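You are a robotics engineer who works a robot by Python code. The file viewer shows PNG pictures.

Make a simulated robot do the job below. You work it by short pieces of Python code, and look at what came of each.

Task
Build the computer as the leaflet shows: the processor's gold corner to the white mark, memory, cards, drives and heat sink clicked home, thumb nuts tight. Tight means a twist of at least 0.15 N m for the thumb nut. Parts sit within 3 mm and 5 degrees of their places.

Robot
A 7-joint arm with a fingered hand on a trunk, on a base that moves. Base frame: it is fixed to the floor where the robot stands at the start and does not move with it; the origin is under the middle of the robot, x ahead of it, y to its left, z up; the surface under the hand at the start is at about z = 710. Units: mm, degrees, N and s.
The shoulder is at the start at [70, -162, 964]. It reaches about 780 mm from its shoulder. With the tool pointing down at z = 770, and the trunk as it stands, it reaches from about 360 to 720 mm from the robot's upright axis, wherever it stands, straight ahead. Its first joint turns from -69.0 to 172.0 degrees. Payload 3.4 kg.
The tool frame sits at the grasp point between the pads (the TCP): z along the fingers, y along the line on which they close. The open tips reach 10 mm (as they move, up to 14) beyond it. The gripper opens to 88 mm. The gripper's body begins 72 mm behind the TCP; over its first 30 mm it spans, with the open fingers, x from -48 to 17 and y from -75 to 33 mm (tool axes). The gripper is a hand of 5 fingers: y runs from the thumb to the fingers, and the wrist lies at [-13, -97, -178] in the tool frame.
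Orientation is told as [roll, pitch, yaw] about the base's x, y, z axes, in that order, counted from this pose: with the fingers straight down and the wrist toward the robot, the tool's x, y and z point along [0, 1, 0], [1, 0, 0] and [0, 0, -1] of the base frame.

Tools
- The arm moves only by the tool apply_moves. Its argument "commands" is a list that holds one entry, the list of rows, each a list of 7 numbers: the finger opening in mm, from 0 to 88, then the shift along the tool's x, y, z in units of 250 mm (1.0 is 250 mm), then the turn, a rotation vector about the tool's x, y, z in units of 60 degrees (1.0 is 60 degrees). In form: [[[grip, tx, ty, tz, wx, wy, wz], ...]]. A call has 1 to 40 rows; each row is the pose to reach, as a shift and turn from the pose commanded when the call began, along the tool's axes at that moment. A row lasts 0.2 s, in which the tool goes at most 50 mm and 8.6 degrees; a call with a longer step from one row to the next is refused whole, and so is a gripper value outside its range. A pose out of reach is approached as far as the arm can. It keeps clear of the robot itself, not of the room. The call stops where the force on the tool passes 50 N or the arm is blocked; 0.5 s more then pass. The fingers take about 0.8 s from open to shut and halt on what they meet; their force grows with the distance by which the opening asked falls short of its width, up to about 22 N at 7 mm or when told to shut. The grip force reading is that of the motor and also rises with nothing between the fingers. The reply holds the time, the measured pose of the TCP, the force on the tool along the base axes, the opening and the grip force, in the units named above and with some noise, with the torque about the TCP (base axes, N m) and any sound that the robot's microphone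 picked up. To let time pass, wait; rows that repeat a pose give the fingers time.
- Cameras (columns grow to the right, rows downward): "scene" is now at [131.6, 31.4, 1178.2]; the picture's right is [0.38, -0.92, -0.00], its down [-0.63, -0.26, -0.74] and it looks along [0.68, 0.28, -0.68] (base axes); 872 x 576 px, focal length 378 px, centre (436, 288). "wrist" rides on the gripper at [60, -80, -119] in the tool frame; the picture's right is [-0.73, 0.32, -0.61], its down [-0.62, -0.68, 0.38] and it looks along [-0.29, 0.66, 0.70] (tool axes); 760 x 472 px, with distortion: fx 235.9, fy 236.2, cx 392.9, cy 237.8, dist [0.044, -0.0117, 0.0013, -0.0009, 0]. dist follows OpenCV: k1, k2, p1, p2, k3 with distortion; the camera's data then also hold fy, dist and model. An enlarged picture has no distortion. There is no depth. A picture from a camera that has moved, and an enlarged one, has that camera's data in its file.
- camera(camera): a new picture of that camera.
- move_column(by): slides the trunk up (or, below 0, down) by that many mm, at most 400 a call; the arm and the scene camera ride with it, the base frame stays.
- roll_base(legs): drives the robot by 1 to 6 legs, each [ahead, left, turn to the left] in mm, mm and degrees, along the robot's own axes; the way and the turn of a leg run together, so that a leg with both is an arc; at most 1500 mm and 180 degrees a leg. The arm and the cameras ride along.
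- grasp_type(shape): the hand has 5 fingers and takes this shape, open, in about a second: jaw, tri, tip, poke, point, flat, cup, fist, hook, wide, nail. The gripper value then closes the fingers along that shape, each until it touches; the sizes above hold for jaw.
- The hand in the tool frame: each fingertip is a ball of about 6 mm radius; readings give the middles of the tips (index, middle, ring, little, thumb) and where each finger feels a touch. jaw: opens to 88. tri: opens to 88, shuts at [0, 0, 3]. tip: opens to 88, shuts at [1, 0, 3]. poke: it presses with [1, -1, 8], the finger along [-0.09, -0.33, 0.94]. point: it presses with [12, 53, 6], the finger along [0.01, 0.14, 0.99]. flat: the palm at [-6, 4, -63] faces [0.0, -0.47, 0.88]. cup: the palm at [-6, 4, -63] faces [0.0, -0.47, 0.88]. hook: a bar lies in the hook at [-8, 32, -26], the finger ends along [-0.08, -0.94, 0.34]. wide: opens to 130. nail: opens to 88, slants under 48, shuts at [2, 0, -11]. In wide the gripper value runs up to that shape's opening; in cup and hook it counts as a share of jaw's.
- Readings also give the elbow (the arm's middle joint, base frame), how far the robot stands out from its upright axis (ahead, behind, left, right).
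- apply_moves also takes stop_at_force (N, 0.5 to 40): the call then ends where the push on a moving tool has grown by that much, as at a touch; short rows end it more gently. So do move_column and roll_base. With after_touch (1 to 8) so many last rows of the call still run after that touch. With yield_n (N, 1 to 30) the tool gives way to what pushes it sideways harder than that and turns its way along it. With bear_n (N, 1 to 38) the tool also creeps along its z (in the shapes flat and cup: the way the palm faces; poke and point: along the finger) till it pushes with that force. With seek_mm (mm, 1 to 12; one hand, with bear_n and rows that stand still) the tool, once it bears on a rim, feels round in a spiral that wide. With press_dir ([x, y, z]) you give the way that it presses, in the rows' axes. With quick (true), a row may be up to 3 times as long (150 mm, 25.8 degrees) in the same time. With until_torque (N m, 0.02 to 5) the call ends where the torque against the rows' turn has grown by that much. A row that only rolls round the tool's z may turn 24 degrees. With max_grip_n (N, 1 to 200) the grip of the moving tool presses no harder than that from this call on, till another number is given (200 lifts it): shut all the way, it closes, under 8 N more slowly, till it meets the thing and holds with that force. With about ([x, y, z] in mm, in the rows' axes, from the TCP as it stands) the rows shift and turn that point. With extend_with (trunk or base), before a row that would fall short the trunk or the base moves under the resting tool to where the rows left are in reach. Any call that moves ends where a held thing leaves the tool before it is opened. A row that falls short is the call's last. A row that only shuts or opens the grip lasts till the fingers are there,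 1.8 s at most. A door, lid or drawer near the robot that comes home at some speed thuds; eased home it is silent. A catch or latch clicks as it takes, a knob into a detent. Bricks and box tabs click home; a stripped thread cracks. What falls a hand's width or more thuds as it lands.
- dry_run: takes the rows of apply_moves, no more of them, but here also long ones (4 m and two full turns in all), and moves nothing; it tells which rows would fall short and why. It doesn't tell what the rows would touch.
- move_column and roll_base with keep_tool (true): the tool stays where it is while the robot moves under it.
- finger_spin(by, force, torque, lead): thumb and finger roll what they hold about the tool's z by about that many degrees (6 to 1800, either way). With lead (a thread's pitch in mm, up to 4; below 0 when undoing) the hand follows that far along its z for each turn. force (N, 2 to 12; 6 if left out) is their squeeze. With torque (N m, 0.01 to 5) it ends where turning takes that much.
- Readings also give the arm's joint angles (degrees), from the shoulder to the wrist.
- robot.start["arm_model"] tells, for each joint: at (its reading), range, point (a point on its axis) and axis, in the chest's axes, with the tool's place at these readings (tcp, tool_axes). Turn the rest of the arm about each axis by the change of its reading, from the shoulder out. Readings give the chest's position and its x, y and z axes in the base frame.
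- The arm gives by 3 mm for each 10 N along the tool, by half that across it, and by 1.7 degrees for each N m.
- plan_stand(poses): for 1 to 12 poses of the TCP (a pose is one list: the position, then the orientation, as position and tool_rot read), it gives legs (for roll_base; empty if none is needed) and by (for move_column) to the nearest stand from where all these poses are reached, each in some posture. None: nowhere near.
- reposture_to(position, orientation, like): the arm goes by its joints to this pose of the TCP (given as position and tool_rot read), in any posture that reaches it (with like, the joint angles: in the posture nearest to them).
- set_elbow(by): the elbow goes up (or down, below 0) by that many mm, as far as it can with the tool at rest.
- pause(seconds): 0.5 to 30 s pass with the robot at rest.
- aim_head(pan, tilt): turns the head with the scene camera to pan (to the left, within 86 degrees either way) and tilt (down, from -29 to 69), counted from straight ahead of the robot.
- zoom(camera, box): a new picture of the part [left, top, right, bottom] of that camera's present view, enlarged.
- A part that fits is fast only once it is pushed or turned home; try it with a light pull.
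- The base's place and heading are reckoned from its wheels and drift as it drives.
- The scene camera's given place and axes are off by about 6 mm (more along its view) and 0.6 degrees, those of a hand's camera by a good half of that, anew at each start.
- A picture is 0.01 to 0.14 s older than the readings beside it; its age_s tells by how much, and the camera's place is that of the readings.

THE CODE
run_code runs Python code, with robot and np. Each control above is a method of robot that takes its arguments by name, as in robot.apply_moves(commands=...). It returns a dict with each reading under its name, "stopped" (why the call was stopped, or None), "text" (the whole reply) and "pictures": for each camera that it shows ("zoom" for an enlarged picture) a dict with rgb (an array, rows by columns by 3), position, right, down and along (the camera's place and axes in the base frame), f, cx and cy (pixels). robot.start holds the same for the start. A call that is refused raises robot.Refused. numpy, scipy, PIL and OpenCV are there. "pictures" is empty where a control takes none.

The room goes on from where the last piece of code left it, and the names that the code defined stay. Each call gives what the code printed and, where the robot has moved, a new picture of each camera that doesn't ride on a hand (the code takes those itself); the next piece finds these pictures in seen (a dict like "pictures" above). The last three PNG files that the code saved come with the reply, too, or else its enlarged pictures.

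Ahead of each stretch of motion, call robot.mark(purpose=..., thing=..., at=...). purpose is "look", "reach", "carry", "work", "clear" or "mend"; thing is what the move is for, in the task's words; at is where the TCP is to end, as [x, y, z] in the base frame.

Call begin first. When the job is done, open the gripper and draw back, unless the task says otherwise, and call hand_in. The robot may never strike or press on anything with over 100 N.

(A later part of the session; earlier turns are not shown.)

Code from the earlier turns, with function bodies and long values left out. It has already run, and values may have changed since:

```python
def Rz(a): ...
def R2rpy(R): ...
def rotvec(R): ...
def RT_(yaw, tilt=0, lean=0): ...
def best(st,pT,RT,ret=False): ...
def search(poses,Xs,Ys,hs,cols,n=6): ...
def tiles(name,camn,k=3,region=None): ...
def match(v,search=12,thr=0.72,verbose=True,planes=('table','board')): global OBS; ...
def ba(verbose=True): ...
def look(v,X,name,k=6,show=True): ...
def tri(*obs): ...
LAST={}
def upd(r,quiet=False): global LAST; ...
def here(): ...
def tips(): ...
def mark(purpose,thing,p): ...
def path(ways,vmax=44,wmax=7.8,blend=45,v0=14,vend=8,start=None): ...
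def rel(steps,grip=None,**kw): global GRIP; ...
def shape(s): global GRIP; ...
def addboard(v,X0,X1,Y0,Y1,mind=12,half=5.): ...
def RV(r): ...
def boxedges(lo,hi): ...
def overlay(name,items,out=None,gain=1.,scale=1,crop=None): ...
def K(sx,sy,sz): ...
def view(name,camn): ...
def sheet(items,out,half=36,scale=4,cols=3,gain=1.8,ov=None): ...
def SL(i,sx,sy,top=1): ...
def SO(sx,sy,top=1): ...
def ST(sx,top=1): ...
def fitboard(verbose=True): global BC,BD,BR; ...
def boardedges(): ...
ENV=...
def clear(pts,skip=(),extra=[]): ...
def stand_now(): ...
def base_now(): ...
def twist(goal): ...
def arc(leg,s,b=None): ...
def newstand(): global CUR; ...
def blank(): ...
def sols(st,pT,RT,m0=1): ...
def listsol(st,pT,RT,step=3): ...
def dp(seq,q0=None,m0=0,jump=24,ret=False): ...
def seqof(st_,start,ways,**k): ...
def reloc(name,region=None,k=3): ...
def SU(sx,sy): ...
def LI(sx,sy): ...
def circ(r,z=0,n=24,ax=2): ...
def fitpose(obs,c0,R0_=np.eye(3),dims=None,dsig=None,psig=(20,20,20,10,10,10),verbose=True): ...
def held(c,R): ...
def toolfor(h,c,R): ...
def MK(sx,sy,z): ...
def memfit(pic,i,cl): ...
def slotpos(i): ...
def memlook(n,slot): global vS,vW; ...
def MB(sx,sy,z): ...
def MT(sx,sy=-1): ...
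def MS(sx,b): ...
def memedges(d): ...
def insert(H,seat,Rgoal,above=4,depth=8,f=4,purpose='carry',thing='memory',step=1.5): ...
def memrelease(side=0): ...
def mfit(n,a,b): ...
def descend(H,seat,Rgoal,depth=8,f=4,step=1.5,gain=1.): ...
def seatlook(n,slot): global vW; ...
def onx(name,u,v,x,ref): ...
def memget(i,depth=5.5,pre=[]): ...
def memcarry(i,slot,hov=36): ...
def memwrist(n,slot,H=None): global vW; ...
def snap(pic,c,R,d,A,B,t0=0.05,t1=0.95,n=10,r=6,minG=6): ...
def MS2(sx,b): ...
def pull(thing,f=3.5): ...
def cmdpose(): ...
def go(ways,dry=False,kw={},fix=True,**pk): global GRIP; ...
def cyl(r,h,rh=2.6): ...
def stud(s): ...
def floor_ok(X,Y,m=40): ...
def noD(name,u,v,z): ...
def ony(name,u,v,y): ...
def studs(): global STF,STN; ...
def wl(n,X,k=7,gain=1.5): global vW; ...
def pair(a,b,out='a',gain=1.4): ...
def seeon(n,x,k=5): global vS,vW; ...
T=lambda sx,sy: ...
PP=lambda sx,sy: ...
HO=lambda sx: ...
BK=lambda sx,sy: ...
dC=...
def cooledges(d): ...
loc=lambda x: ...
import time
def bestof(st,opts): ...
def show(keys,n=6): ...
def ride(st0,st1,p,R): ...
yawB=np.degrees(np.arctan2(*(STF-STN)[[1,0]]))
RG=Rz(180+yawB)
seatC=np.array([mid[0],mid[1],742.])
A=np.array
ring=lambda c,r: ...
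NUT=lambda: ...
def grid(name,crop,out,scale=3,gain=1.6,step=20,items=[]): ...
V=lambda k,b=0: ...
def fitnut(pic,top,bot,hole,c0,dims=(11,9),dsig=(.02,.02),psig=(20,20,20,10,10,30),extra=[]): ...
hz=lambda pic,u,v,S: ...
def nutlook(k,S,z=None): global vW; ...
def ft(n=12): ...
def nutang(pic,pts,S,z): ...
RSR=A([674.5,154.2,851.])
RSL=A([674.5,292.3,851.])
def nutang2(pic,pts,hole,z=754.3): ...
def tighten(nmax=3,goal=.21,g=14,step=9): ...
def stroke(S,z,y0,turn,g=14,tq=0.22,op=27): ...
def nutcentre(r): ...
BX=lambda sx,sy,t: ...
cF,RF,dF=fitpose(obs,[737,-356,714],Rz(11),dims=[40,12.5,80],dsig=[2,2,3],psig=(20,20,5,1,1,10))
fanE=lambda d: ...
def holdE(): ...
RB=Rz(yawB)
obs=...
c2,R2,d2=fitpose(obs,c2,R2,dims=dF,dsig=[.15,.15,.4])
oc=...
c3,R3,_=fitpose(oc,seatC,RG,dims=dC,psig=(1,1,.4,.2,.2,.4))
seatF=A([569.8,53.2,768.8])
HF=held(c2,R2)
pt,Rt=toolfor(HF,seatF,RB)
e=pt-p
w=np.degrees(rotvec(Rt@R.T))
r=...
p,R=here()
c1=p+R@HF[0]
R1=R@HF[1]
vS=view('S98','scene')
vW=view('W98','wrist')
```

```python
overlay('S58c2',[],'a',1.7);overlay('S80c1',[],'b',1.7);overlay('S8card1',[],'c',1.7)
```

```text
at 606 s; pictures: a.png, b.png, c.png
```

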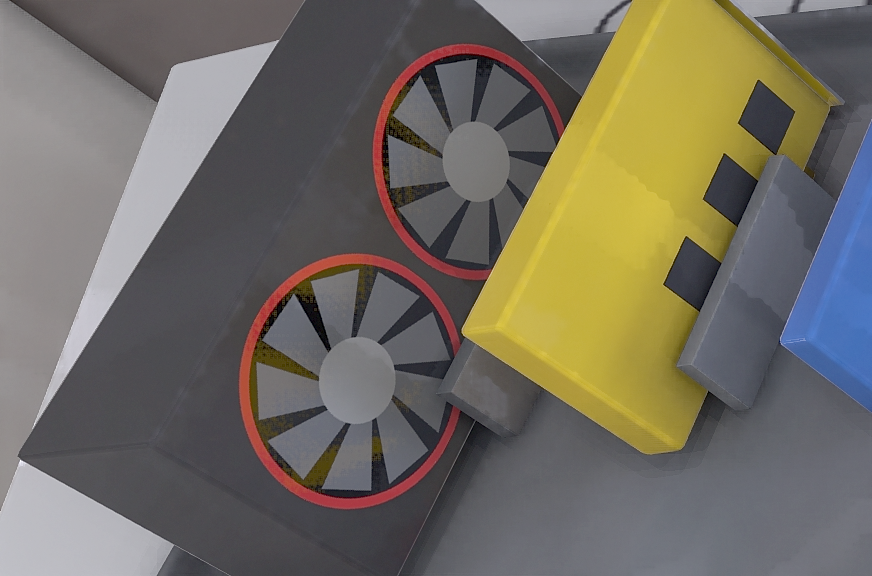

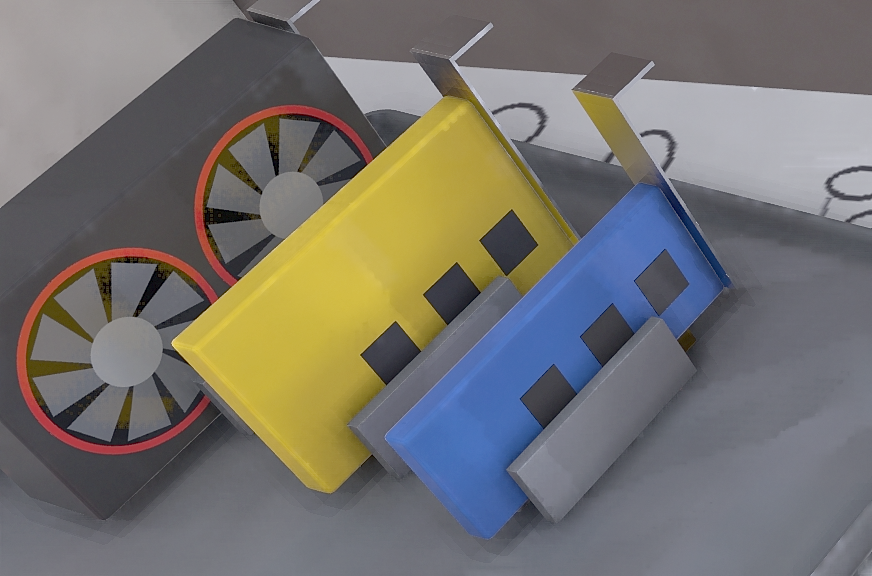

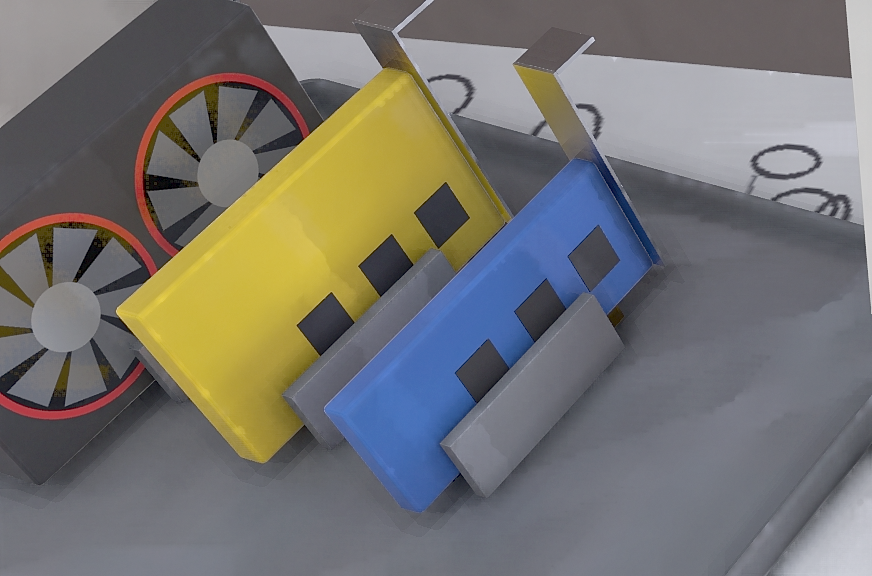

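```python
CP=dict(
bNL=[('S48card1',506,66),('S80c1',573,91),('S8card1',514,63),('S58c1',532,19)],bNR=[('S48card1',553,70),('S80c1',613,98),('S8card1',555,71),('S58c1',590,12)],
bFL=[('S48card1',522,32),('S80c1',611,53),('S8card1',551,28)],bFR=[('S48card1',569,36),('S80c1',653,61),('S8card1',594,37)],
bBot=[('S58c1',754,189),('S48card1',581,262),('S80c1',730,287),('S8card1',660,265)],
bTL=[('S58c1',482,451),('S80c1',386,438),('S8card1',324,410)],bTR=[('S58c1',512,447),('S80c1',406,443),('S8card1',345,416)],bfTL=[('S58c1',625,102),('S48card1',531,159),('S80c1',637,184)],bfTR=[('S58c1',657,101),('S48card1',555,162),('S80c1',660,187)],bBR=[('S58c1',619,531),('S80c1',487,541),('S8card1',421,513)],
yNL=[('S48card1',327,38),('S80c1',411,48),('S58c1',294,42)],yNR=[('S48card1',373,44),('S80c1',448,57),('S58c1',353,34)],yFL=[('S48card1',348,6),('S80c1',452,16)],yFR=[('S48card1',391,11),('S80c1',491,23)],
yTL=[('S58c1',163,441),('S48card1',207,322),('S80c1',171,344),('S8card1',117,311)],yTR=[('S58c1',206,441),('S48card1',236,325),('S80c1',191,349)],yBR=[('S58c1',383,558),('S80c1',329,494),('S8card1',261,464)],yBot=[('S58c1',546,211),('S48card1',420,236)],
gNL=[('S48card2',443,36),('S58c1',40,68)],gNR=[('S48card2',488,42),('S58c1',103,62)],gFL=[('S48card2',466,2),('S58c1',74,17)],gFR=[('S48card2',510,10),('S58c1',137,12)],
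gTL=[('S48card2',220,344),('S58c2',18,457)],gTR=[('S48card2',312,363),('S58c2',156,443)],gfTL=[('S48card2',428,46),('S58c1',22,83),('S80c1',237,18)],gfTR=[('S48card2',508,59),('S58c1',139,74),('S80c1',306,37)],gBR=[('S80c1',104,521),('S8card1',39,484),('S58c2',399,576)])
CT={k:tri(*o) for k,o in CP.items()}
for k,x in CT.items(): print(k,np.round(x,1),np.round(Rz(14)@x[:3],1))
overlay('S80pci',[],'a',1.4);overlay('S8pci',[],'b',1.4)
```

```text
bNL [939.8 474.5 816.5   0.6] [797.1 687.8 816.5]
bNR [935.8 456.6 818.1   0.5] [797.6 669.4 818.1]
bFL [961.1 471.4 815.9   0.1] [818.5 689.9 815.9]
bFR [957.8 453.2 816.7   0.3] [819.7 671.5 816.7]
bBot [934.1 455.6 727.5   0.7] [796.1 668.  727.5]
bTL [807.9 495.7 775.    0.2] [663.9 676.5 775. ]
bTR [806.5 487.6 775.    0.1] [664.6 668.2 775. ]
bfTL [937.1 469.9 776.1   0.6] [795.6 682.6 776.1]
bfTR [936.1 460.7 775.5   0.7] [796.8 673.4 775.5]
bBR [804.3 484.9 726.9   0.5] [663.1 665.1 726.9]
yNL [954.2 543.6 816.8   0.2] [794.3 758.3 816.8]
yNR [948.7 525.  818.9   0.2] [793.5 738.9 818.9]
yFL [974.1 539.2 816.5   0.3] [814.7 758.8 816.5]
yFR [971.4 522.3 816.8   0.1] [816.1 741.8 816.8]
yTL [821.7 565.9 797.5   0.3] [660.4 747.9 797.5]
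yTR [817.1 553.9 799.9   1.4] [658.8 735.1 799.9]
yBR [816.8 551.4 728.4   0.2] [659.1 732.6 728.4]
yBot [949.7 523.2 725.6   0.3] [794.9 737.4 725.6]
gNL [969.2 616.6 816.    0. ] [791.2 832.7 816. ]
gNR [965.1 598.4 816.5   0.2] [791.7 814.1 816.5]
gFL [990.9 612.6 815.5   0.3] [813.3 834.2 815.5]
gFR [988.1 595.3 814.3   0.2] [814.7 816.6 814.3]
gTL [803.9 656.2 812.2   0. ] [621.3 831.2 812.2]
gTR [797.1 623.4 811.4   0.3] [622.6 797.7 811.4]
gfTL [968.8 623.5 812.    0.5] [789.1 839.4 812. ]
gfTR [960.8 590.7 812.4   0.4] [789.3 805.6 812.4]
gBR [792.3 617.7 734.5   0.8] [619.3 791.  734.5]
at 606 s; pictures: a.png, b.png
```

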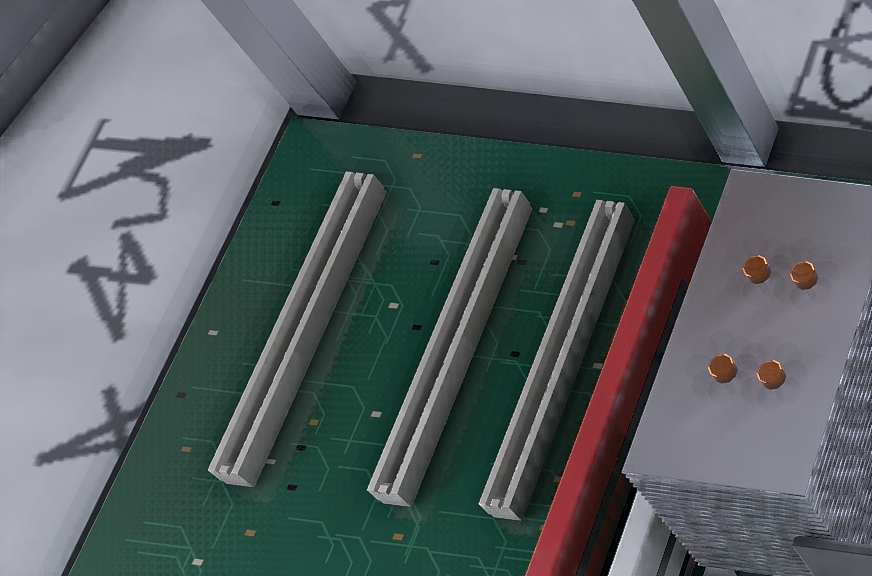

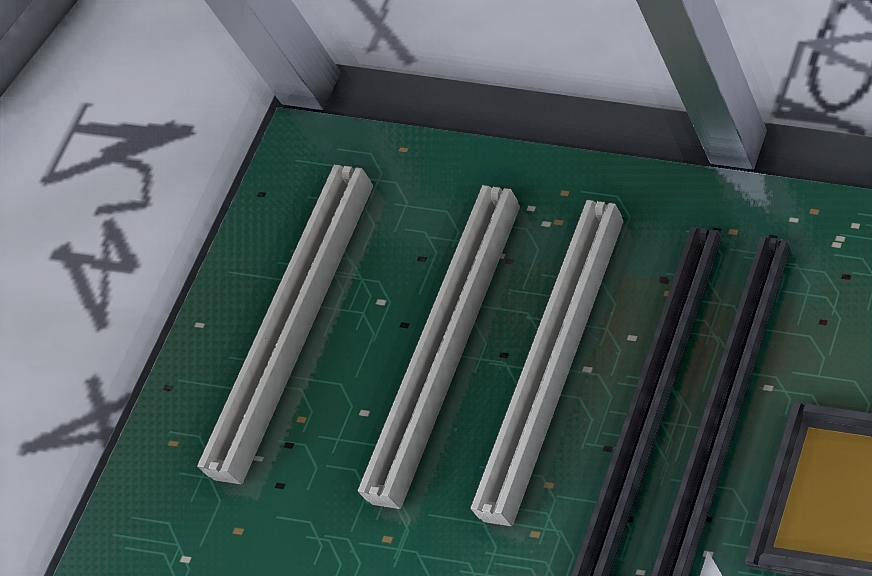

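```python
SP={'g':{'S80pci':[(347,171),(374,174),(208,469),(237,472)],'S8pci':[(334,165),(361,167),(198,466),(227,470)],'S58pci':[(276,223),(307,215),(307,546),(343,537)]},
'y':{'S80pci':[(494,188),(522,191),(368,490),(396,492)],'S8pci':[(481,185),(511,189),(359,492),(388,495)],'S58pci':[(441,173),(471,166),(486,486),(521,477)]},
'b':{'S80pci':[(596,199),(624,202),(479,503),(508,506)],'S8pci':[(586,200),(615,203),(471,509),(501,513)],'S58pci':[(553,139),(582,131),(607,446),(641,437)]}}
TP=lambda sx,sy:(lambda d:np.array([sx*d[0],sy*d[1],0]))
SL={}
for k,D in SP.items():
    obs=[(pic,*uv,TP(*s)) for pic,L in D.items() for uv,s in zip(L,[(1,1),(1,-1),(-1,1),(-1,-1)])]
    SL[k]=fitpose(obs,[600,{'g':262,'y':215,'b':182}[k],736],RB,dims=[47,4],dsig=[5,2],psig=(20,20,10,.1,.1,.3))
# card frame: origin at the bracket's top near edge, middle; x away, z up. dims: 0 half tab width,1 tab length,2 body length,3 half thickness,4 top depth,5 bottom depth,6 bracket depth
def cpt(k):
    return {'NL':lambda d:A([0,d[0],0]),'NR':lambda d:A([0,-d[0],0]),'FL':lambda d:A([d[1],d[0],0]),'FR':lambda d:A([d[1],-d[0],0]),'Bot':lambda d:A([0,-d[0],-d[6]]),
    'TL':lambda d:A([-d[2],d[3],-d[4]]),'TR':lambda d:A([-d[2],-d[3],-d[4]]),'fTL':lambda d:A([0,d[3],-d[4]]),'fTR':lambda d:A([0,-d[3],-d[4]]),'BR':lambda d:A([-d[2],-d[3],-d[5]])}[k]
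CD={}
for k,c0,d0 in [('b',[938,465,816],[9,22,132,5,41,89,89]),('y',[952,534,816],[9,22,135,6,18,89,89]),('g',[967,607,816],[9,22,169,17,4,88,89])]:
    obs=[(*o,cpt(n_[1:])) for n_,L in CP.items() if n_[0]==k for o in L]
    CD[k]=fitpose(obs,c0,Rz(-11.2),dims=d0,dsig=[1,2,5,2,5,5,3],psig=(10,10,5,3,1,2))
print(RSR,RSL)
```

```text
c [595.6 260.3 737.1] rot [0.0, 0.0, 0.04] dims [46.6  4.3] sd [0.35, 0.41, 0.82, 0.1, 0.1, 0.15, 0.15, 0.13] res [0.5 0.4 0.2 0.7 0.8 0.7 0.4 0.1 0.5 0.6 0.8 1.6]
c [595.5 214.2 736.9] rot [0.0, 0.0, 0.05] dims [46.6  4.3] sd [0.36, 0.35, 0.84, 0.1, 0.1, 0.15, 0.15, 0.14] res [0.3 0.6 0.5 1.3 1.3 0.3 1.1 0.4 0.6 1.1 1.3 1. ]
c [595.3 182.2 737.5] rot [0.0, -0.0, 0.05] dims [46.6  4.3] sd [0.34, 0.3, 0.78, 0.1, 0.1, 0.14, 0.15, 0.12] res [0.3 0.3 0.3 0.8 0.5 0.4 0.8 0.3 0.3 0.6 1.1 0.8]
c [938.  465.9 817. ] rot [-0.61, 0.89, 0.75] dims [  8.9  21.4 134.    4.6  41.7  91.6  90.4] sd [0.45, 0.3, 0.37, 0.28, 0.32, 0.34, 0.17, 0.35, 0.48, 0.19, 0.35, 0.69, 0.53] res [0.2 1.6 0.7 0.6 1.8 0.5 1.6 0.3 1.2 0.5 0.7 1.  0.4 0.7 1.6 0.5 1.  0.6 0.6 1.3 0.5 1.9 0.3 0.3 0.7 1.  2.2 1.8 0.4 0.5 0.3 0.4 1.4]
c [952.  534.6 817.3] rot [-1.94, 0.92, -0.04] dims [  8.9  20.7 134.4   5.3  20.1  91.6  91.3] sd [0.61, 0.38, 0.48, 0.44, 0.54, 0.32, 0.2, 0.43, 0.73, 0.29, 1.46, 1.04, 0.86] res [0.7 0.6 0.1 0.7 1.4 0.2 0.2 1.  0.5 0.6 0.4 0.6 0.2 1.4 3.7 0.5 2.4 0.6 0.1 0.6 0.8 0.7]
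c [965.5 607.  817.1] rot [1.34, -0.08, 0.15] dims [  9.   21.9 168.5  16.5   5.3  89.6  89. ] sd [0.8, 0.48, 0.67, 0.61, 0.28, 0.24, 0.24, 0.48, 0.67, 0.24, 0.4, 0.86, 3.0] res [0.3 1.3 1.4 1.3 0.4 1.3 0.6 1.7 0.7 0.5 1.3 0.3 0.5 1.2 0.3 1.1 1.1 2.4 1.4 0.8 4.1]
[674.5 154.2 851. ] [674.5 292.3 851. ]
at 606 s; pictures: none, as the robot has not moved
```

```python
x=tri(('S80c1',695,340),('S8card1',624,318),('S58c1',731,260));print(x,CD['b'][1].T@(x[:3]-CD['b'][0]))
def cardgrip(k,xg=-68,dz=6): 
    c,R,d=CD[k];return c+R@[xg,0,-d[4]-dz]
PK={k:cardgrip(k,-68 if k!='g' else -80) for k in 'byg'}
PL={k:A([664+(-68 if k!='g' else -80),SL[k][0][1],830.3-CD[k][2][4]-6]) for k in 'byg'};print(PK,PL)
t0=time.time();out=[]
for X in (170,210,245):
  for Y in (230,270,310,350):
    if not floor_ok(X,Y,20): continue
    for h in (25,40,55,70,85):
      for col in (60,120,177):
        st=(X,Y,h,col);o={}
        for k in 'gyb':
            b=(-99,0)
            for t in (0,-10,-20):
                m=best(st,PK[k],RT_(79,t))
                if m>b[0]: m=min(m,best(st,PK[k]+[0,0,45],RT_(79,t)),best(st,PL[k],RT_(90,t)),best(st,PL[k]+[-15,0,25],RT_(90,t)))
                if m>b[0]: b=(round(m),t)
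            o[k]=b
            if b[0]<-5: break
        out.append((min(v[0] for v in o.values()),st,o))
for r in sorted(out,key=lambda r:-r[0])[:12]: print(r)
print(time.time()-t0)
```

```text
[916.  467.3 715.2   0.5] [ -20.5   -1.2 -102.1]
{'b': array([870.4, 477.7, 770.2]), 'y': array([884.9, 546.9, 791.8]), 'g': array([887. , 622.6, 806. ])} {'b': array([596. , 182.2, 782.6]), 'y': array([596. , 214.2, 804.2]), 'g': array([584. , 260.3, 819. ])}
(11, (170, 350, 70, 120), {'g': (13, -10), 'y': (13, -20), 'b': (11, -10)})
(10, (210, 310, 70, 177), {'g': (10, 0), 'y': (16, -10), 'b': (14, 0)})
(9, (170, 350, 70, 60), {'g': (9, -10), 'y': (11, -20), 'b': (9, -20)})
(8, (170, 270, 85, 177), {'g': (8, -20), 'y': (8, -20), 'b': (8, -20)})
(7, (170, 310, 70, 120), {'g': (7, -10), 'y': (16, -10), 'b': (16, -10)})
(7, (170, 310, 70, 177), {'g': (7, -20), 'y': (21, -10), 'b': (18, -10)})
(7, (170, 350, 55, 120), {'g': (7, -10), 'y': (16, -10), 'b': (19, -20)})
(7, (170, 350, 55, 177), {'g': (7, -20), 'y': (21, -10), 'b': (25, -20)})
(7, (170, 350, 70, 177), {'g': (17, -10), 'y': (17, -10), 'b': (7, -10)})
(6, (170, 310, 70, 60), {'g': (6, -10), 'y': (10, -20), 'b': (13, -20)})
(6, (210, 310, 70, 120), {'g': (6, 0), 'y': (11, 0), 'b': (15, -10)})
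(5, (170, 310, 85, 177), {'g': (6, -20), 'y': (5, -20), 'b': (5, -20)})
4.087015151977539
at 606 s; pictures: none, as the robot has not moved
```

```python
XB=660.5
PL={k:A([XB+(-66 if k!='g' else -80),SL[k][0][1],830.5-CD[k][2][4]-6]) for k in 'byg'};PK={k:cardgrip(k,-66 if k!='g' else -80) for k in 'byg'}
def cardways(k,t):
    a,b=PK[k],PL[k];Ra,Rb=RT_(79,t),RT_(90,t)
    return (a,Ra),[(a+[0,0,50],Ra),(A([700,a[1]-20,a[2]+52]),RT_(82,t)),(A([b[0]-30,360,b[2]+35]),Rb),(b+[-25,0,32],Rb),(b+[0,0,16],Rb),(b,Rb)]
def armclear(st,seq,Q):
    w=99
    for (s_,p,R),q in zip(seq,Q):
        Qs,E=sols(st,p,R,-5);e=E[np.abs(Qs-q).max(1).argmin()];wr=p+R@[-13,-97,-178]
        for f in np.linspace(0,1,7):
            x=e+f*(wr-e)
            for k,(o,yaw,d) in ENV.items():
                y=Rz(-yaw)@(x-o)-[0,0,d[2]/2];w=min(w,np.linalg.norm(np.maximum(np.abs(y)-A(d)/2,0))-55)
    return round(w)
t0=time.time();res=[]
for st in [(X,Y,h,177) for X in (170,200,225) for Y in (310,345,380) for h in (50,60,70)]:
    if not floor_ok(*st[:2],15): continue
    o={}
    for k in 'gyb':
        b=(-99,)
        for t in (0,-8,-16):
            if min(best(st,PK[k],RT_(79,t)),best(st,PL[k]+[-25,0,32],RT_(90,t)))<max(b[0],0): continue
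            seq=seqof(st,*cardways(k,t));m,Q=dp(seq,ret=True)
            if m>b[0]: b=(round(m),t,armclear(st,seq[:4],Q[:4]) if Q is not None else None)
        o[k]=b
        if b[0]<0: break
    res.append((min(v[0] for v in o.values()),st,o))
for r in sorted(res,key=lambda r:-r[0])[:8]: print(r)
print(time.time()-t0)
```

```text
(2, (170, 345, 70, 177), {'g': (2, -8, 99), 'y': (7, -8, 81), 'b': (4, -16, 34)})
(1, (200, 345, 70, 177), {'g': (1, 0, 99), 'y': (1, -8, 72), 'b': (8, 0, 14)})
(-50, (170, 310, 60, 177), {'g': (-50, -16, None)})
(-50, (170, 310, 70, 177), {'g': (-50, -16, None)})
(-50, (170, 345, 60, 177), {'g': (-50, -16, None)})
(-50, (200, 310, 60, 177), {'g': (-50, -8, None)})
(-50, (200, 310, 70, 177), {'g': (-50, 0, None)})
(-50, (200, 345, 50, 177), {'g': (-50, -8, None)})
5.228545188903809
at 606 s; pictures: none, as the robot has not moved
```

```python
st=(185,345,70,177)
for k in 'byg':
    (a,Ra),W=cardways(k,-8)
    print(k)
    for p,R in [(a,Ra)]+W:
        m,q=best(st,p,R,True);print('  ',np.round(p),round(m),None if q is None else np.round(q).astype(int).tolist())
for k in 'bg':
  for t in (0,-10):
    print('pick',k,t);res=search([(PK[k],RT_(79,t)),(PK[k]+[0,0,50],RT_(79,t))],[170,210,240],[300,350,400,450],[40,55,70,85],[177],n=4)
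for t in (0,-10):
    print('place',t);res=search([(PL[k]+d,RT_(90,t)) for k in 'bg' for d in ([0,0,0],[-25,0,32])],[120,170,210,240],[150,220,280,340],[20,40,55,70],[177],n=5)
```

```text
b
   [872. 477. 770.] 44 [-18, 74, 1, 61, 114, -37, -61]
   [872. 477. 820.] 35 [-30, 73, 24, 68, 102, -46, -52]
   [700. 457. 822.] 26 [4, 113, -67, 118, -61, -15, 144]
   [564. 360. 818.] 5 [122, 59, 120, 139, -74, -73, 140]
   [570. 182. 815.] 8 [6, 105, -136, 112, -104, -73, 149]
   [594. 182. 799.] 8 [3, 103, -130, 107, -102, -73, 154]
   [594. 182. 783.] 8 [1, 99, -129, 105, -100, -73, 153]
y
   [887. 547. 792.] 38 [32, 77, -54, 53, 122, -35, -59]
   [887. 547. 842.] 42 [50, 84, -72, 61, 122, -36, -52]
   [700. 527. 844.] 26 [-22, 120, -39, 118, -46, -17, 144]
   [564. 360. 839.] 3 [124, 55, 115, 141, -77, -76, 142]
   [570. 214. 836.] 15 [3, 113, -127, 120, -105, -66, 149]
   [594. 214. 820.] 17 [11, 113, -128, 115, -107, -61, 155]
   [594. 214. 804.] 18 [10, 109, -128, 113, -104, -62, 154]
g
   [887. 623. 806.] 29 [67, 68, -95, 44, 131, -34, -57]
   [887. 623. 856.] 37 [79, 73, -102, 52, 123, -37, -47]
   [700. 603. 858.] 31 [-31, 81, 16, 113, 60, -44, 14]
   [550. 360. 854.] -50 None
   [556. 260. 851.] 12 [-7, 117, -115, 132, -100, -63, 143]
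   [580. 260. 835.] 18 [-1, 116, -115, 126, -100, -58, 149]
   [580. 260. 819.] 19 [-4, 112, -112, 125, -98, -60, 147]
pick b 0
(np.float64(45.7821678931197), (240, 300, 55, 177), array([46., 46.]))
(np.float64(44.40867955235866), (240, 350, 55, 177), array([46., 44.]))
(np.float64(43.22238664063935), (240, 400, 55, 177), array([44., 43.]))
(np.float64(42.80528944455034), (240, 400, 40, 177), array([43., 43.]))
pick b -10
(np.float64(54.82139514414968), (240, 400, 55, 177), array([56., 55.]))
(np.float64(52.663088460894116), (240, 350, 55, 177), array([58., 53.]))
(np.float64(52.051581886312526), (210, 350, 55, 177), array([53., 52.]))
(np.float64(50.310515563148584), (210, 300, 55, 177), array([51., 50.]))
pick g 0
(np.float64(43.52090489824987), (240, 400, 70, 177), array([45., 44.]))
(np.float64(42.948343455237364), (240, 350, 70, 177), array([44., 43.]))
(np.float64(41.589644992364214), (240, 450, 55, 177), array([43., 42.]))
(np.float64(40.45502813319642), (240, 400, 55, 177), array([44., 40.]))
pick g -10
(np.float64(49.036012952209475), (210, 400, 70, 177), array([51., 49.]))
(np.float64(46.829886711626614), (240, 350, 70, 177), array([54., 47.]))
(np.float64(46.69091005314038), (240, 450, 55, 177), array([52., 47.]))
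(np.float64(46.58279231063544), (210, 450, 70, 177), array([47., 48.]))
place 0
(np.float64(33.53236678990112), (120, 150, 20, 177), array([44., 35., 42., 34.]))
(np.float64(28.25725928840413), (120, 220, 20, 177), array([43., 33., 37., 28.]))
(np.float64(27.38972042541431), (120, 340, 20, 177), array([37., 37., 36., 27.]))
(np.float64(26.511521778044553), (120, 280, 20, 177), array([44., 35., 36., 27.]))
(np.float64(22.51228661782774), (170, 150, 20, 177), array([33., 23., 31., 23.]))
place -10
(np.float64(26.57905044712335), (120, 150, 20, 177), array([37., 27., 35., 27.]))
(np.float64(21.12560114855549), (120, 220, 20, 177), array([36., 26., 30., 21.]))
(np.float64(20.22150822447368), (120, 340, 20, 177), array([41., 32., 29., 20.]))
(np.float64(19.304289655655296), (120, 280, 20, 177), array([37., 28., 28., 19.]))
(np.float64(16.320676658439552), (170, 150, 20, 177), array([26., 17., 24., 16.]))
at 606 s; pictures: none, as the robot has not moved
```

```python
def cardways(k,t,ym=70):
    a,b=PK[k],PL[k];Ra,Rb=RT_(79,t),RT_(90,t)
    return (a,Ra),[(a+[0,0,50],Ra),(A([b[0]+10,max(430,a[1]-90),b[2]+38]),RT_(ym,t)),(A([b[0]-14,330,b[2]+36]),RT_(ym+12,t)),(b+[-10,0,32],Rb),(b+[0,0,16],Rb),(b,Rb)]
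t0=time.time()
for k in 'byg':
  res=[]
  for st in [(X,Y,h,c) for X in (110,140,170,200) for Y in (290,340,390,440) for h in (30,40,50,60) for c in (120,177)]:
    if not floor_ok(*st[:2],15) or np.hypot(st[0]-42,st[1]-708)<330: continue
    for t in (-10,-20):
        m=best(st,PK[k],RT_(79,t))
        if m<8: continue
        if best(st,PL[k]+[-14,330-PL[k][1],36],RT_(82,t))<5: continue
        seq=seqof(st,*cardways(k,t));m=dp(seq)
        res.append((round(m),st,t))
  print(k,sorted(res,key=lambda r:-r[0])[:6],time.time()-t0)
```

```text
b [(12, (140, 390, 60, 177), -10), (10, (110, 340, 60, 177), -20), (9, (140, 390, 40, 177), -20), (8, (140, 290, 60, 177), -10), (8, (140, 340, 40, 177), -20), (7, (140, 390, 50, 177), -20)] 4.792036056518555
y [(4, (140, 390, 50, 177), -20), (4, (140, 390, 60, 177), -20), (-40, (110, 340, 60, 120), -20), (-40, (140, 340, 60, 120), -10), (-40, (140, 390, 50, 120), -10), (-40, (140, 390, 60, 120), -10)] 5.829387664794922
g [(-40, (140, 390, 60, 120), -10), (-50, (140, 390, 60, 177), -20)] 6.141008377075195
at 606 s; pictures: none, as the robot has not moved
```

```python
PS=(205,345,58,177);QS=(110,290,20,177)
p0,R_=here();tgt=A([600,-45,892.]);Rt_=RT_(60)
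st0=stand_now();leg=twist(PS[:3]);rd=[ride(st0,tuple(arc(leg,s))+(177,),tgt,Rt_) for s in np.linspace(0,1,21)]
print([np.round(x[0][:2]).tolist() for x in rd[::4]],clear(rd),[np.round(arc(leg,s)) for s in (.25,.5,.75,1)])
ways=[(p0+[0,0,32],R_),(tgt,Rt_)];a=rd[-1]
w2=[(PK['b']+[-60,0,75],RT_(82,-10)),(PK['b']+[0,0,40],RT_(79,-10)),(PK['b'],RT_(79,-10))]
print(dp(seqof(st0,here(),ways)+seqof(PS,a,w2),A(LAST['joint angles'])))
```

```text
[[597.0, -45.0], [604.0, 104.0], [588.0, 252.0], [549.0, 396.0], [490.0, 533.0], [410.0, 659.0]] {} [array([260., -13.,  25.]), array([265., 109.,  36.]), array([246., 230.,  47.]), array([205., 345.,  58.])]
5.727865195639526
at 606 s; pictures: none, as the robot has not moved
```

```python
def twist2(goal,b):
    th=np.radians(goal[2]-b[2]);d=(Rz(-b[2])@[goal[0]-b[0],goal[1]-b[1],0]);k=1 if abs(th)<1e-4 else (th/2)/np.sin(th/2);t=k*Rz(-np.degrees(th)/2)@d
    return [float(t[0]),float(t[1]),float(goal[2]-b[2])]
mark('clear','fan',tgt)
rel([[0,0,0]],grip=36)
go(ways,v0=10,blend=20)
vS=view('S99','scene');look(vS,A([570,70,800.]),'S99a',5,False);overlay('S99a',[(seatF,RB,fanE(dF))],'a',1.4)
m_=(212,105,36);legs=[twist(m_),twist2(PS[:3],m_)];print(legs,arc(legs[0],.5),arc(legs[1],.5,A(m_)))
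mark('reach','blue card',a[0])
r=robot.roll_base(legs=legs);newstand();upd(r)
r=upd(robot.aim_head(pan=-48,tilt=50))
vS=reloc('S100',(0,150,872,576))
```

```text
t607.4 p [571.5  53.8 844.3] rpy [-3.7  0.5 91.4] F [ 0.9  0.2 -0.1] M [-0.01, 0.0, 0.01] w 35.7 gf 0.1 q [63, 24, -85, 118, 52, -62, 17] | mean force: [-0.24, 0.14, 0.34] ; joints allow a turn about the tool's z of: [30.0, -140.0]
t609.6 p [600.7 -44.8 892.1] rpy [ 0.2 -0.2 59.7] F [-0.2 -0.7  0.2] M [-0.02, 0.03, 0.01] w 35.7 gf 0.1 q [70, 43, -84, 137, 45, -71, 52] | joints allow a turn about the tool's z of: [100.0, -210.0]
[[82.9420101035511, 224.47110480386968, 21.420970643216872], [171.80437103175657, 169.84051148312943, 22.0]] [233.5 -12.5  25.3] [220.1 225.3  47. ]
t612.6 p [404.1 669.4 891.1] rpy [  0.1   0.1 104.2] F [0.1 0.4 0.1] M [-0.02, -0.02, -0.04] w 35.7 gf 0.0 q [70, 43, -84, 138, 45, -71, 52] | 
t614.1 p [405.5 667.6 892.7] rpy [  0.2  -0.3 104.2] F [ 0.5 -0.1  0.1] M [0.01, -0.01, 0.0] w 35.7 gf 0.0 q [70, 43, -84, 137, 45, -71, 52] | 
S100 matched 15 ('median', array([-0.2,  7.1]), 'sd', array([3.5, 1.3]))
S100 matched 15 ('median', array([0., 0.]), 'sd', array([0., 0.]))
scene [-1.5, -3.5, -1.84, 0.08, -0.2, 0.1] sd [0.17, 0.26, 0.39, 0.03, 0.03, 0.02]
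wrist [2.31, -1.23, -5.8, -0.1, -0.01, -0.13] sd [0.25, 0.18, 0.29, 0.02, 0.02, 0.02]
{'table': (np.float64(709.76), [0.4]), 'board': (np.float64(725.71), [0.39])} {7: [13.02, -7.91, -19.02], 8: [8.83, -9.41, -19.69]}
  W95 8 med 0.7 d [0.21, 0.27, 0.22, 0.03, -0.03, -0.09]
  W97 41 med 0.5 d [-0.37, -0.36, -0.38, -0.04, 0.01, 0.03]
  S97 71 med 0.9 d [-0.16, 0.05, -0.29, -0.0, 0.01, -0.04]
  S100 15 med 0.2 d [-0.0, -0.01, -0.01, 0.01, -0.02, 0.0]
base [204.8 344.   59. ] tool [409.1 661.4 892.7] [  0.2  -0.3 103.5]
at 614 s; pictures: scene, a.png
```

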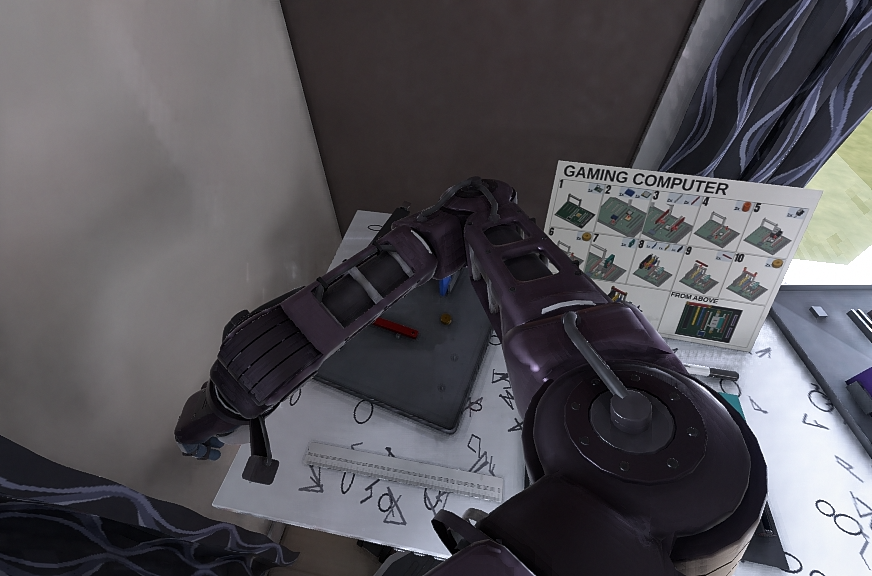

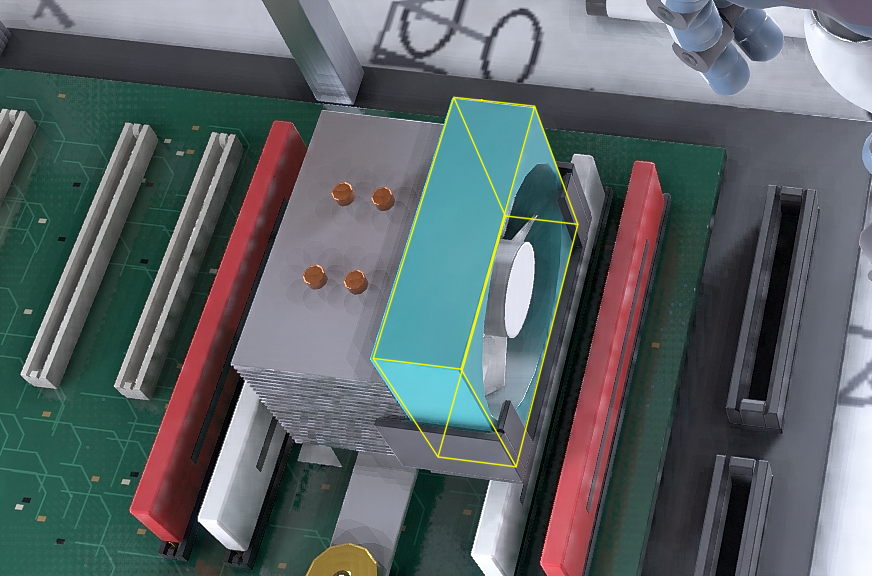

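```python
def cardE(d):
    return boxedges([-d[2],-d[3],-d[5]],[0,d[3],-d[4]])+boxedges([0,-d[0],-1.2],[d[1],d[0],0])+boxedges([0,-d[0],-d[6]],[1.2,d[0],0])+boxedges([-109.5,-.8,-102.2],[-20.5,.8,-91])
def cardenv(k,c,yaw):
    d=CD[k][2];o=c+Rz(yaw)@[-d[2]/2,0,0];ENV['c'+k]=([o[0],o[1],715],yaw,[d[2],2*d[3],c[2]-d[4]-715]);o=c+Rz(yaw)@[10.5,0,0];ENV['k'+k]=([o[0],o[1],715],yaw,[21,18,c[2]-715])
for k in 'byg': cardenv(k,CD[k][0],-11.2)
k='b';Ra=RT_(79,-5)
ways=[(PK[k]+[-110,20,95],RT_(84,-5),32),(PK[k]+[-5,0,55],Ra,30),(PK[k]+[0,0,22],Ra,30)]
print(clear(path(ways+[(PK[k],Ra)],blend=30),skip=('cb',)));seq=seqof(stand_now(),here(),ways);m,Q=dp(seq,A(LAST['joint angles']),ret=True);print(m,armclear(stand_now(),seq,Q))
mark('reach','blue card',PK[k])
go(ways,blend=30)
vW=tiles('W101','wrist',3,(0,0,760,472));match(vW,search=4);_=ba(False);look(vW,PK[k]+[-5,0,-15],'W101a',1.8,False);overlay('W101a',[(CD[k][0],CD[k][1],cardE(CD[k][2]))],'a',1.6)
```

```text
{'leaf4': (29, 0), 'kb': (25, 13), 'leaf3': (26, 0), 'cy': (26, 10)}
5.1078911467036585 22
t617.9 p [871.9 477.9 792.3] rpy [-5.   0.  78.9] F [-0.7  0.8 -0.4] M [0.03, -0.03, -0.04] w 30.6 gf 0.1 q [61, 79, -90, 69, 125, -30, -55] | joints allow a turn about the tool's z of: [0.0, -40.0]
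W101 matched 2 ('median', array([-1.3,  1.2]), 'sd', array([0.2, 0.1]))
at 618 s; pictures: scene, a.png
```

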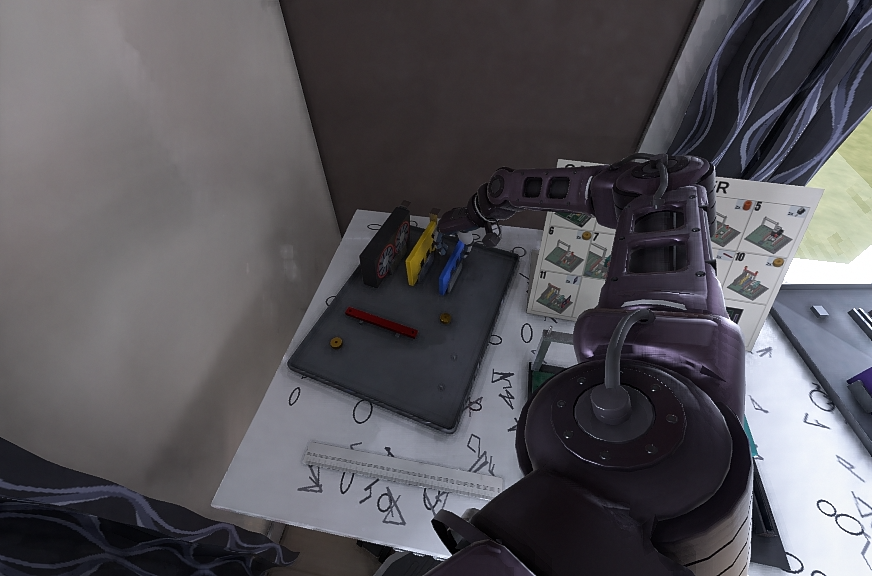

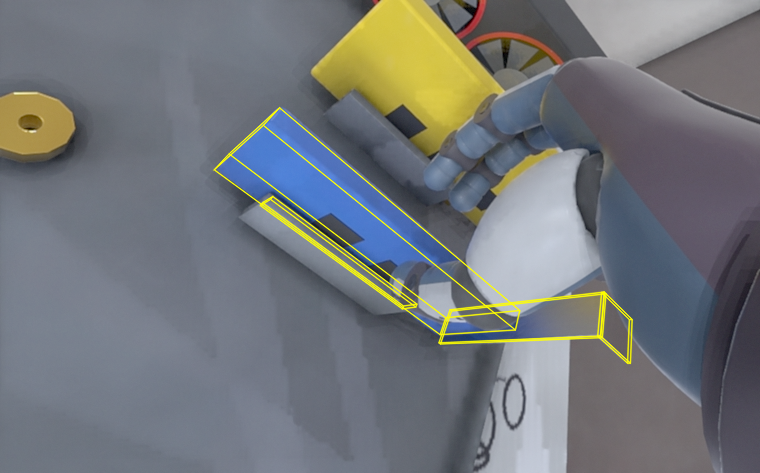

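```python
vS=tiles('S101','scene',3,(200,180,600,560));match(vS,search=4);_=ba(False)
for nm,x,kk in [('S101c1',[885,520,770],6),('S101c2',[880,615,780],6),('S101bar',[714,595,727],7),('S101nu4',[745,455,725],9),('S101nu1',[654,666,725],9)]: look(vS,A(x,float),nm,kk,False)
mark('reach','blue card',PK[k])
go([(PK[k]-[0,0,1],Ra,24)],vend=4,v0=8)
r=rel([[0,0,0]],grip=0,max_grip_n=11);print(r['fingertips'])
c,R_c,d=CD[k];print([np.round(R_c.T@(t-c),1) for t in tips()[[0,1,4]]]);HK=held(c,R_c)
overlay('S101c1',[(CD[j][0],CD[j][1],cardE(CD[j][2])) for j in 'by'],'a',1.7);overlay('S101c2',[(CD[j][0],CD[j][1],cardE(CD[j][2])) for j in 'g'],'b',1.9);overlay('S101bar',[],'c',1.6)
```

```text
S101 matched 17 ('median', array([ 0.1, -0.6]), 'sd', array([0.3, 0.2]))
t618.8 p [871.3 477.9 768.1] rpy [-4.9  0.1 78.9] F [ 0.7  0.6 -0.9] M [0.03, 0.01, 0.03] w 22.4 gf 0.0 q [57, 76, -89, 66, 129, -28, -59] | joints allow a turn about the tool's z of: [10.0, -40.0]
t620.3 p [871.4 477.5 768.1] rpy [-4.9  0.1 78.9] F [-0.4 -0.1 -0.6] M [-0.01, 0.01, -0.02] w 4.2 gf 10.9 q [57, 76, -89, 66, 129, -28, -59] | mean force: [0.19, 0.19, 0.36] ; touch: [[6.6, 3.8, 3.3], [-7.0, 3.8, 2.7], -, -, [0.4, -6.0, 3.0]] ; joints allow a turn about the tool's z of: [10.0, -40.0]
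[[6.9, 6.8, 3.6], [-6.5, 8.6, 2.7], [-21.8, -5.4, -49.9], [-30.5, -8.1, -55.3], [0.4, -9.5, 1.6]]
[array([-73.4,   7. , -54. ]), array([-60.1,   8.6, -51.7]), array([-67.3,  -9.4, -51.5])]
at 620 s; pictures: scene, a.png, b.png, c.png
```

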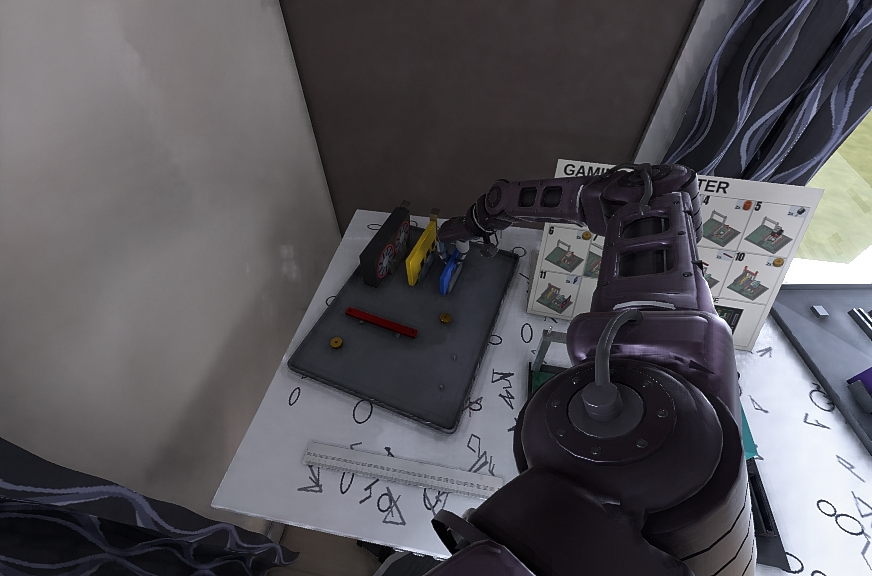

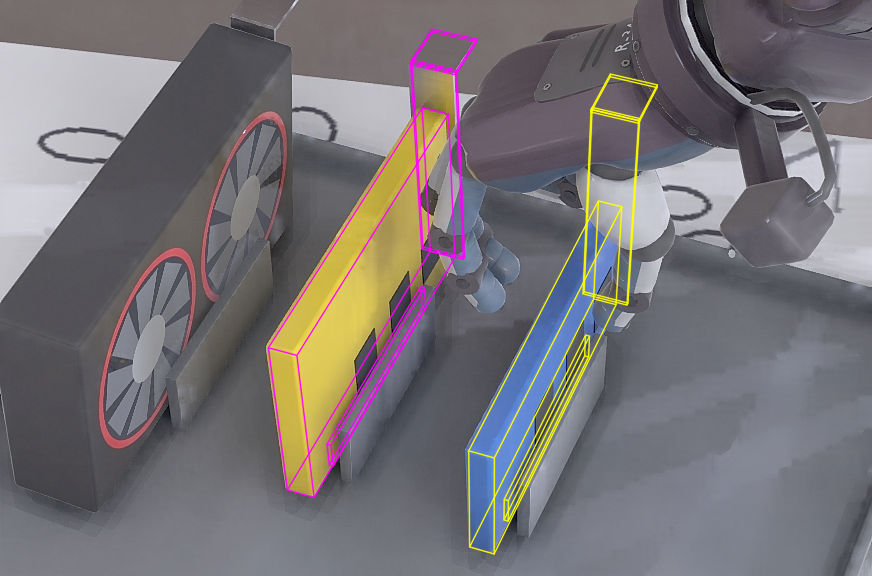

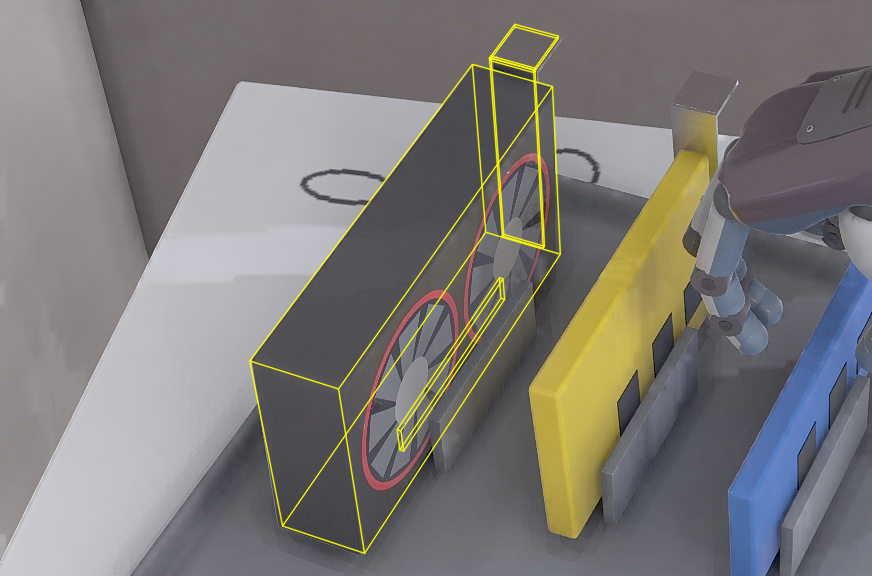

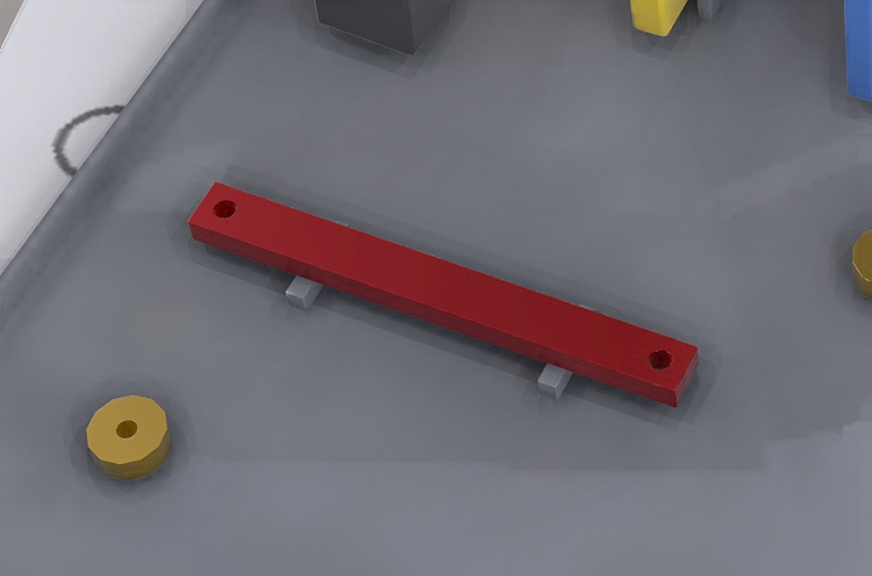

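```python
def cardex(H,d):
    h=max(d[3],5)
    L=[([x,0,-d[5]],h) for x in np.linspace(-d[2]+h,-h,8)]+[([x,0,-100],3) for x in (-109,-65,-21)]+[([-d[2]+h,0,z],h) for z in np.linspace(-d[5],-d[4]-h,4)]+[([18,y,-1],4) for y in (-6,6)]+[([-3,y,z],5) for y in (-6,6) for z in np.linspace(-88,0,7)]
    return [(H[0]+H[1]@A(x,float),r) for x,r in L]
def carrycard(k,H,zq,yq=66,doit=False,xq=540,Yq=250):
    st0=stand_now();p0,R_=here();leg=twist(QS[:3]);ex=cardex(H,CD[k][2]);t=R2rpy(R_)[0]
    a=ride(QS,st0,A([xq,Yq,zq]),RT_(yq,t))
    ways=[(p0+[0,0,52],R_),(A([(p0[0]+a[0][0])/2,(p0[1]+a[0][1])/2,max(a[0][2],p0[2]+52)]),RT_((79+R2rpy(a[1])[2])/2,t)),a]
    rd=[ride(st0,tuple(arc(leg,s))+(177,),*a) for s in np.linspace(0,1,25)];pp=path(ways,blend=22,v0=6,vmax=38)
    Rg=Rz(yawB);pt,Rt=toolfor(H,A([XB-6,SL[k][0][1],830.5+24]),Rg)
    w2=[(pt+[-8,8,8],Rt),(pt,Rt)]
    seq=seqof(st0,(p0,R_),ways);m,Q=dp(seq+seqof(QS,rd[-1],w2),A(LAST['joint angles']),ret=True)
    print(np.round(a[0]),R2rpy(a[1]),'lift',clear(pp,skip=('c'+k,'k'+k),extra=ex),'ride',clear(rd,skip=('c'+k,'k'+k),extra=ex),'dp',m,armclear(st0,seq[:5],Q[:5]) if Q is not None else None,arc(leg,.5))
    if doit:
        mark('carry',{'b':'blue card','y':'yellow card','g':'graphics card'}[k],toolfor(H,A([XB,SL[k][0][1],830.5]),Rg)[0])
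        r=go(ways,blend=22,v0=6,vmax=38);print(r['fingertips'])
        r=robot.roll_base(legs=[twist(QS[:3])]);newstand();upd(r);print(r['fingertips'])
carrycard('b',HK,828)
carrycard('b',HK,828,yq=55)
```

```text
[566. 582. 822.] [ -4.9   0.  105. ] lift {'leaf3': (30, 0), 'leaf4': (30, 0), 'cy': (27, 41)} ride {'postL': (27, 31), 'rail': (36, 43)} dp 15.019509440713751 17 [162.1 308.8  39.5]
[566. 582. 822.] [-4.9  0.  94. ] lift {'leaf3': (30, 0), 'leaf4': (30, 0), 'cy': (30, 10)} ride {'postL': (27, 32), 'rail': (36, 43)} dp 11.703477530935201 17 [162.1 308.8  39.5]
at 620 s; pictures: none, as the robot has not moved
```

```python
carrycard('b',HK,830,doit=True)
r=upd(robot.aim_head(pan=-25,tilt=54))
vS=reloc('S102',(0,150,872,576))
p,R=here();c1=p+R@HK[0];R1=R@HK[1];look(vS,c1+R1@[-55,0,-55],'S102a',4,False);overlay('S102a',[(c1,R1,cardE(CD['b'][2]))],'a',1.5)
vW=tiles('W102','wrist',3,(0,0,760,472));match(vW,search=4);_=ba(False);look(vW,c1+R1@[-65,0,-60],'W102a',2,False);overlay('W102a',[(c1,R1,cardE(CD['b'][2]))],'b',1.5)
```

```text
[566. 582. 824.] [ -4.9   0.  105. ] lift {'leaf3': (30, 0), 'leaf4': (30, 0), 'cy': (27, 41)} ride {'postL': (29, 32), 'rail': (36, 36)} dp 14.806307425611788 17 [162.1 308.8  39.5]
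t623.9 p [565.4 581.6 823.8] rpy [ -5.1   0.4 105.2] F [ 0.7  0.7 -2.3] M [-0.0, -0.01, 0.04] w 4.1 gf 10.6 q [63, 74, -91, 129, 48, -40, 21] | touch: [[7.3, 4.0, 2.8], [-6.9, 4.3, 3.4], -, -, [-0.5, -6.4, 3.4]] ; joints allow a turn about the tool's z of: [50.0, -220.0]
[[6.9, 6.8, 3.6], [-6.5, 8.6, 2.7], [-20.4, -5.1, -54.7], [-30.9, -4.6, -58.4], [0.4, -9.8, 2.8]]
t626.2 p [539.2 247.3 823.6] rpy [-5.1  0.3 66. ] F [ 0.7 -0.7 -1. ] M [0.01, 0.03, -0.03] w 4.1 gf 10.5 q [63, 74, -91, 129, 48, -40, 21] | touch: [[7.3, 4.3, 3.3], [-7.1, 3.4, 2.7], -, -, [-0.4, -5.6, 2.2]]
[[6.9, 6.8, 3.6], [-6.5, 8.6, 2.7], [-20.4, -5.1, -54.7], [-30.9, -4.6, -58.4], [0.4, -9.8, 2.8]]
t627.5 p [538.8 247.3 823.9] rpy [-5.1  0.3 66. ] F [-0.1  0.8 -1.1] M [0.01, 0.04, -0.02] w 4.3 gf 10.8 q [63, 74, -91, 129, 48, -40, 21] | touch: [[6.7, 4.3, 2.8], [-7.0, 3.3, 2.7], -, -, [0.6, -6.0, 2.1]]
S102 matched 24 ('median', array([-1.1, -2.5]), 'sd', array([1.9, 1.1]))
S102 matched 59 ('median', array([ 0.6, -0.2]), 'sd', array([0.3, 0.2]))
scene [-1.49, -3.49, -1.8, 0.08, -0.21, 0.1] sd [0.17, 0.26, 0.39, 0.02, 0.03, 0.02]
wrist [2.31, -1.22, -5.79, -0.1, -0.01, -0.13] sd [0.25, 0.18, 0.29, 0.02, 0.02, 0.02]
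{'table': (np.float64(709.76), [0.4]), 'board': (np.float64(725.72), [0.39])} {8: [8.62, -9.26, -19.74], 9: [10.79, -9.2, -19.44]}
  S100 15 med 0.2 d [-0.07, -0.02, -0.11, -0.0, -0.05, -0.03]
  W101 2 med 0.4 d [0.16, 0.09, -0.14, -0.07, 0.06, -0.04]
  S101 17 med 0.2 d [-0.07, -0.05, -0.1, 0.0, -0.05, -0.03]
  S102 59 med 0.8 d [0.0, 0.29, 0.4, 0.05, -0.0, 0.0]
base [111.1 297.3  19.8] tool [539.6 250.2 823.9] [-5.1  0.3 66.3]
W102 matched 43 ('median', array([-1.2, -1. ]), 'sd', array([0.1, 0.2]))
at 628 s; pictures: scene, a.png, b.png
```

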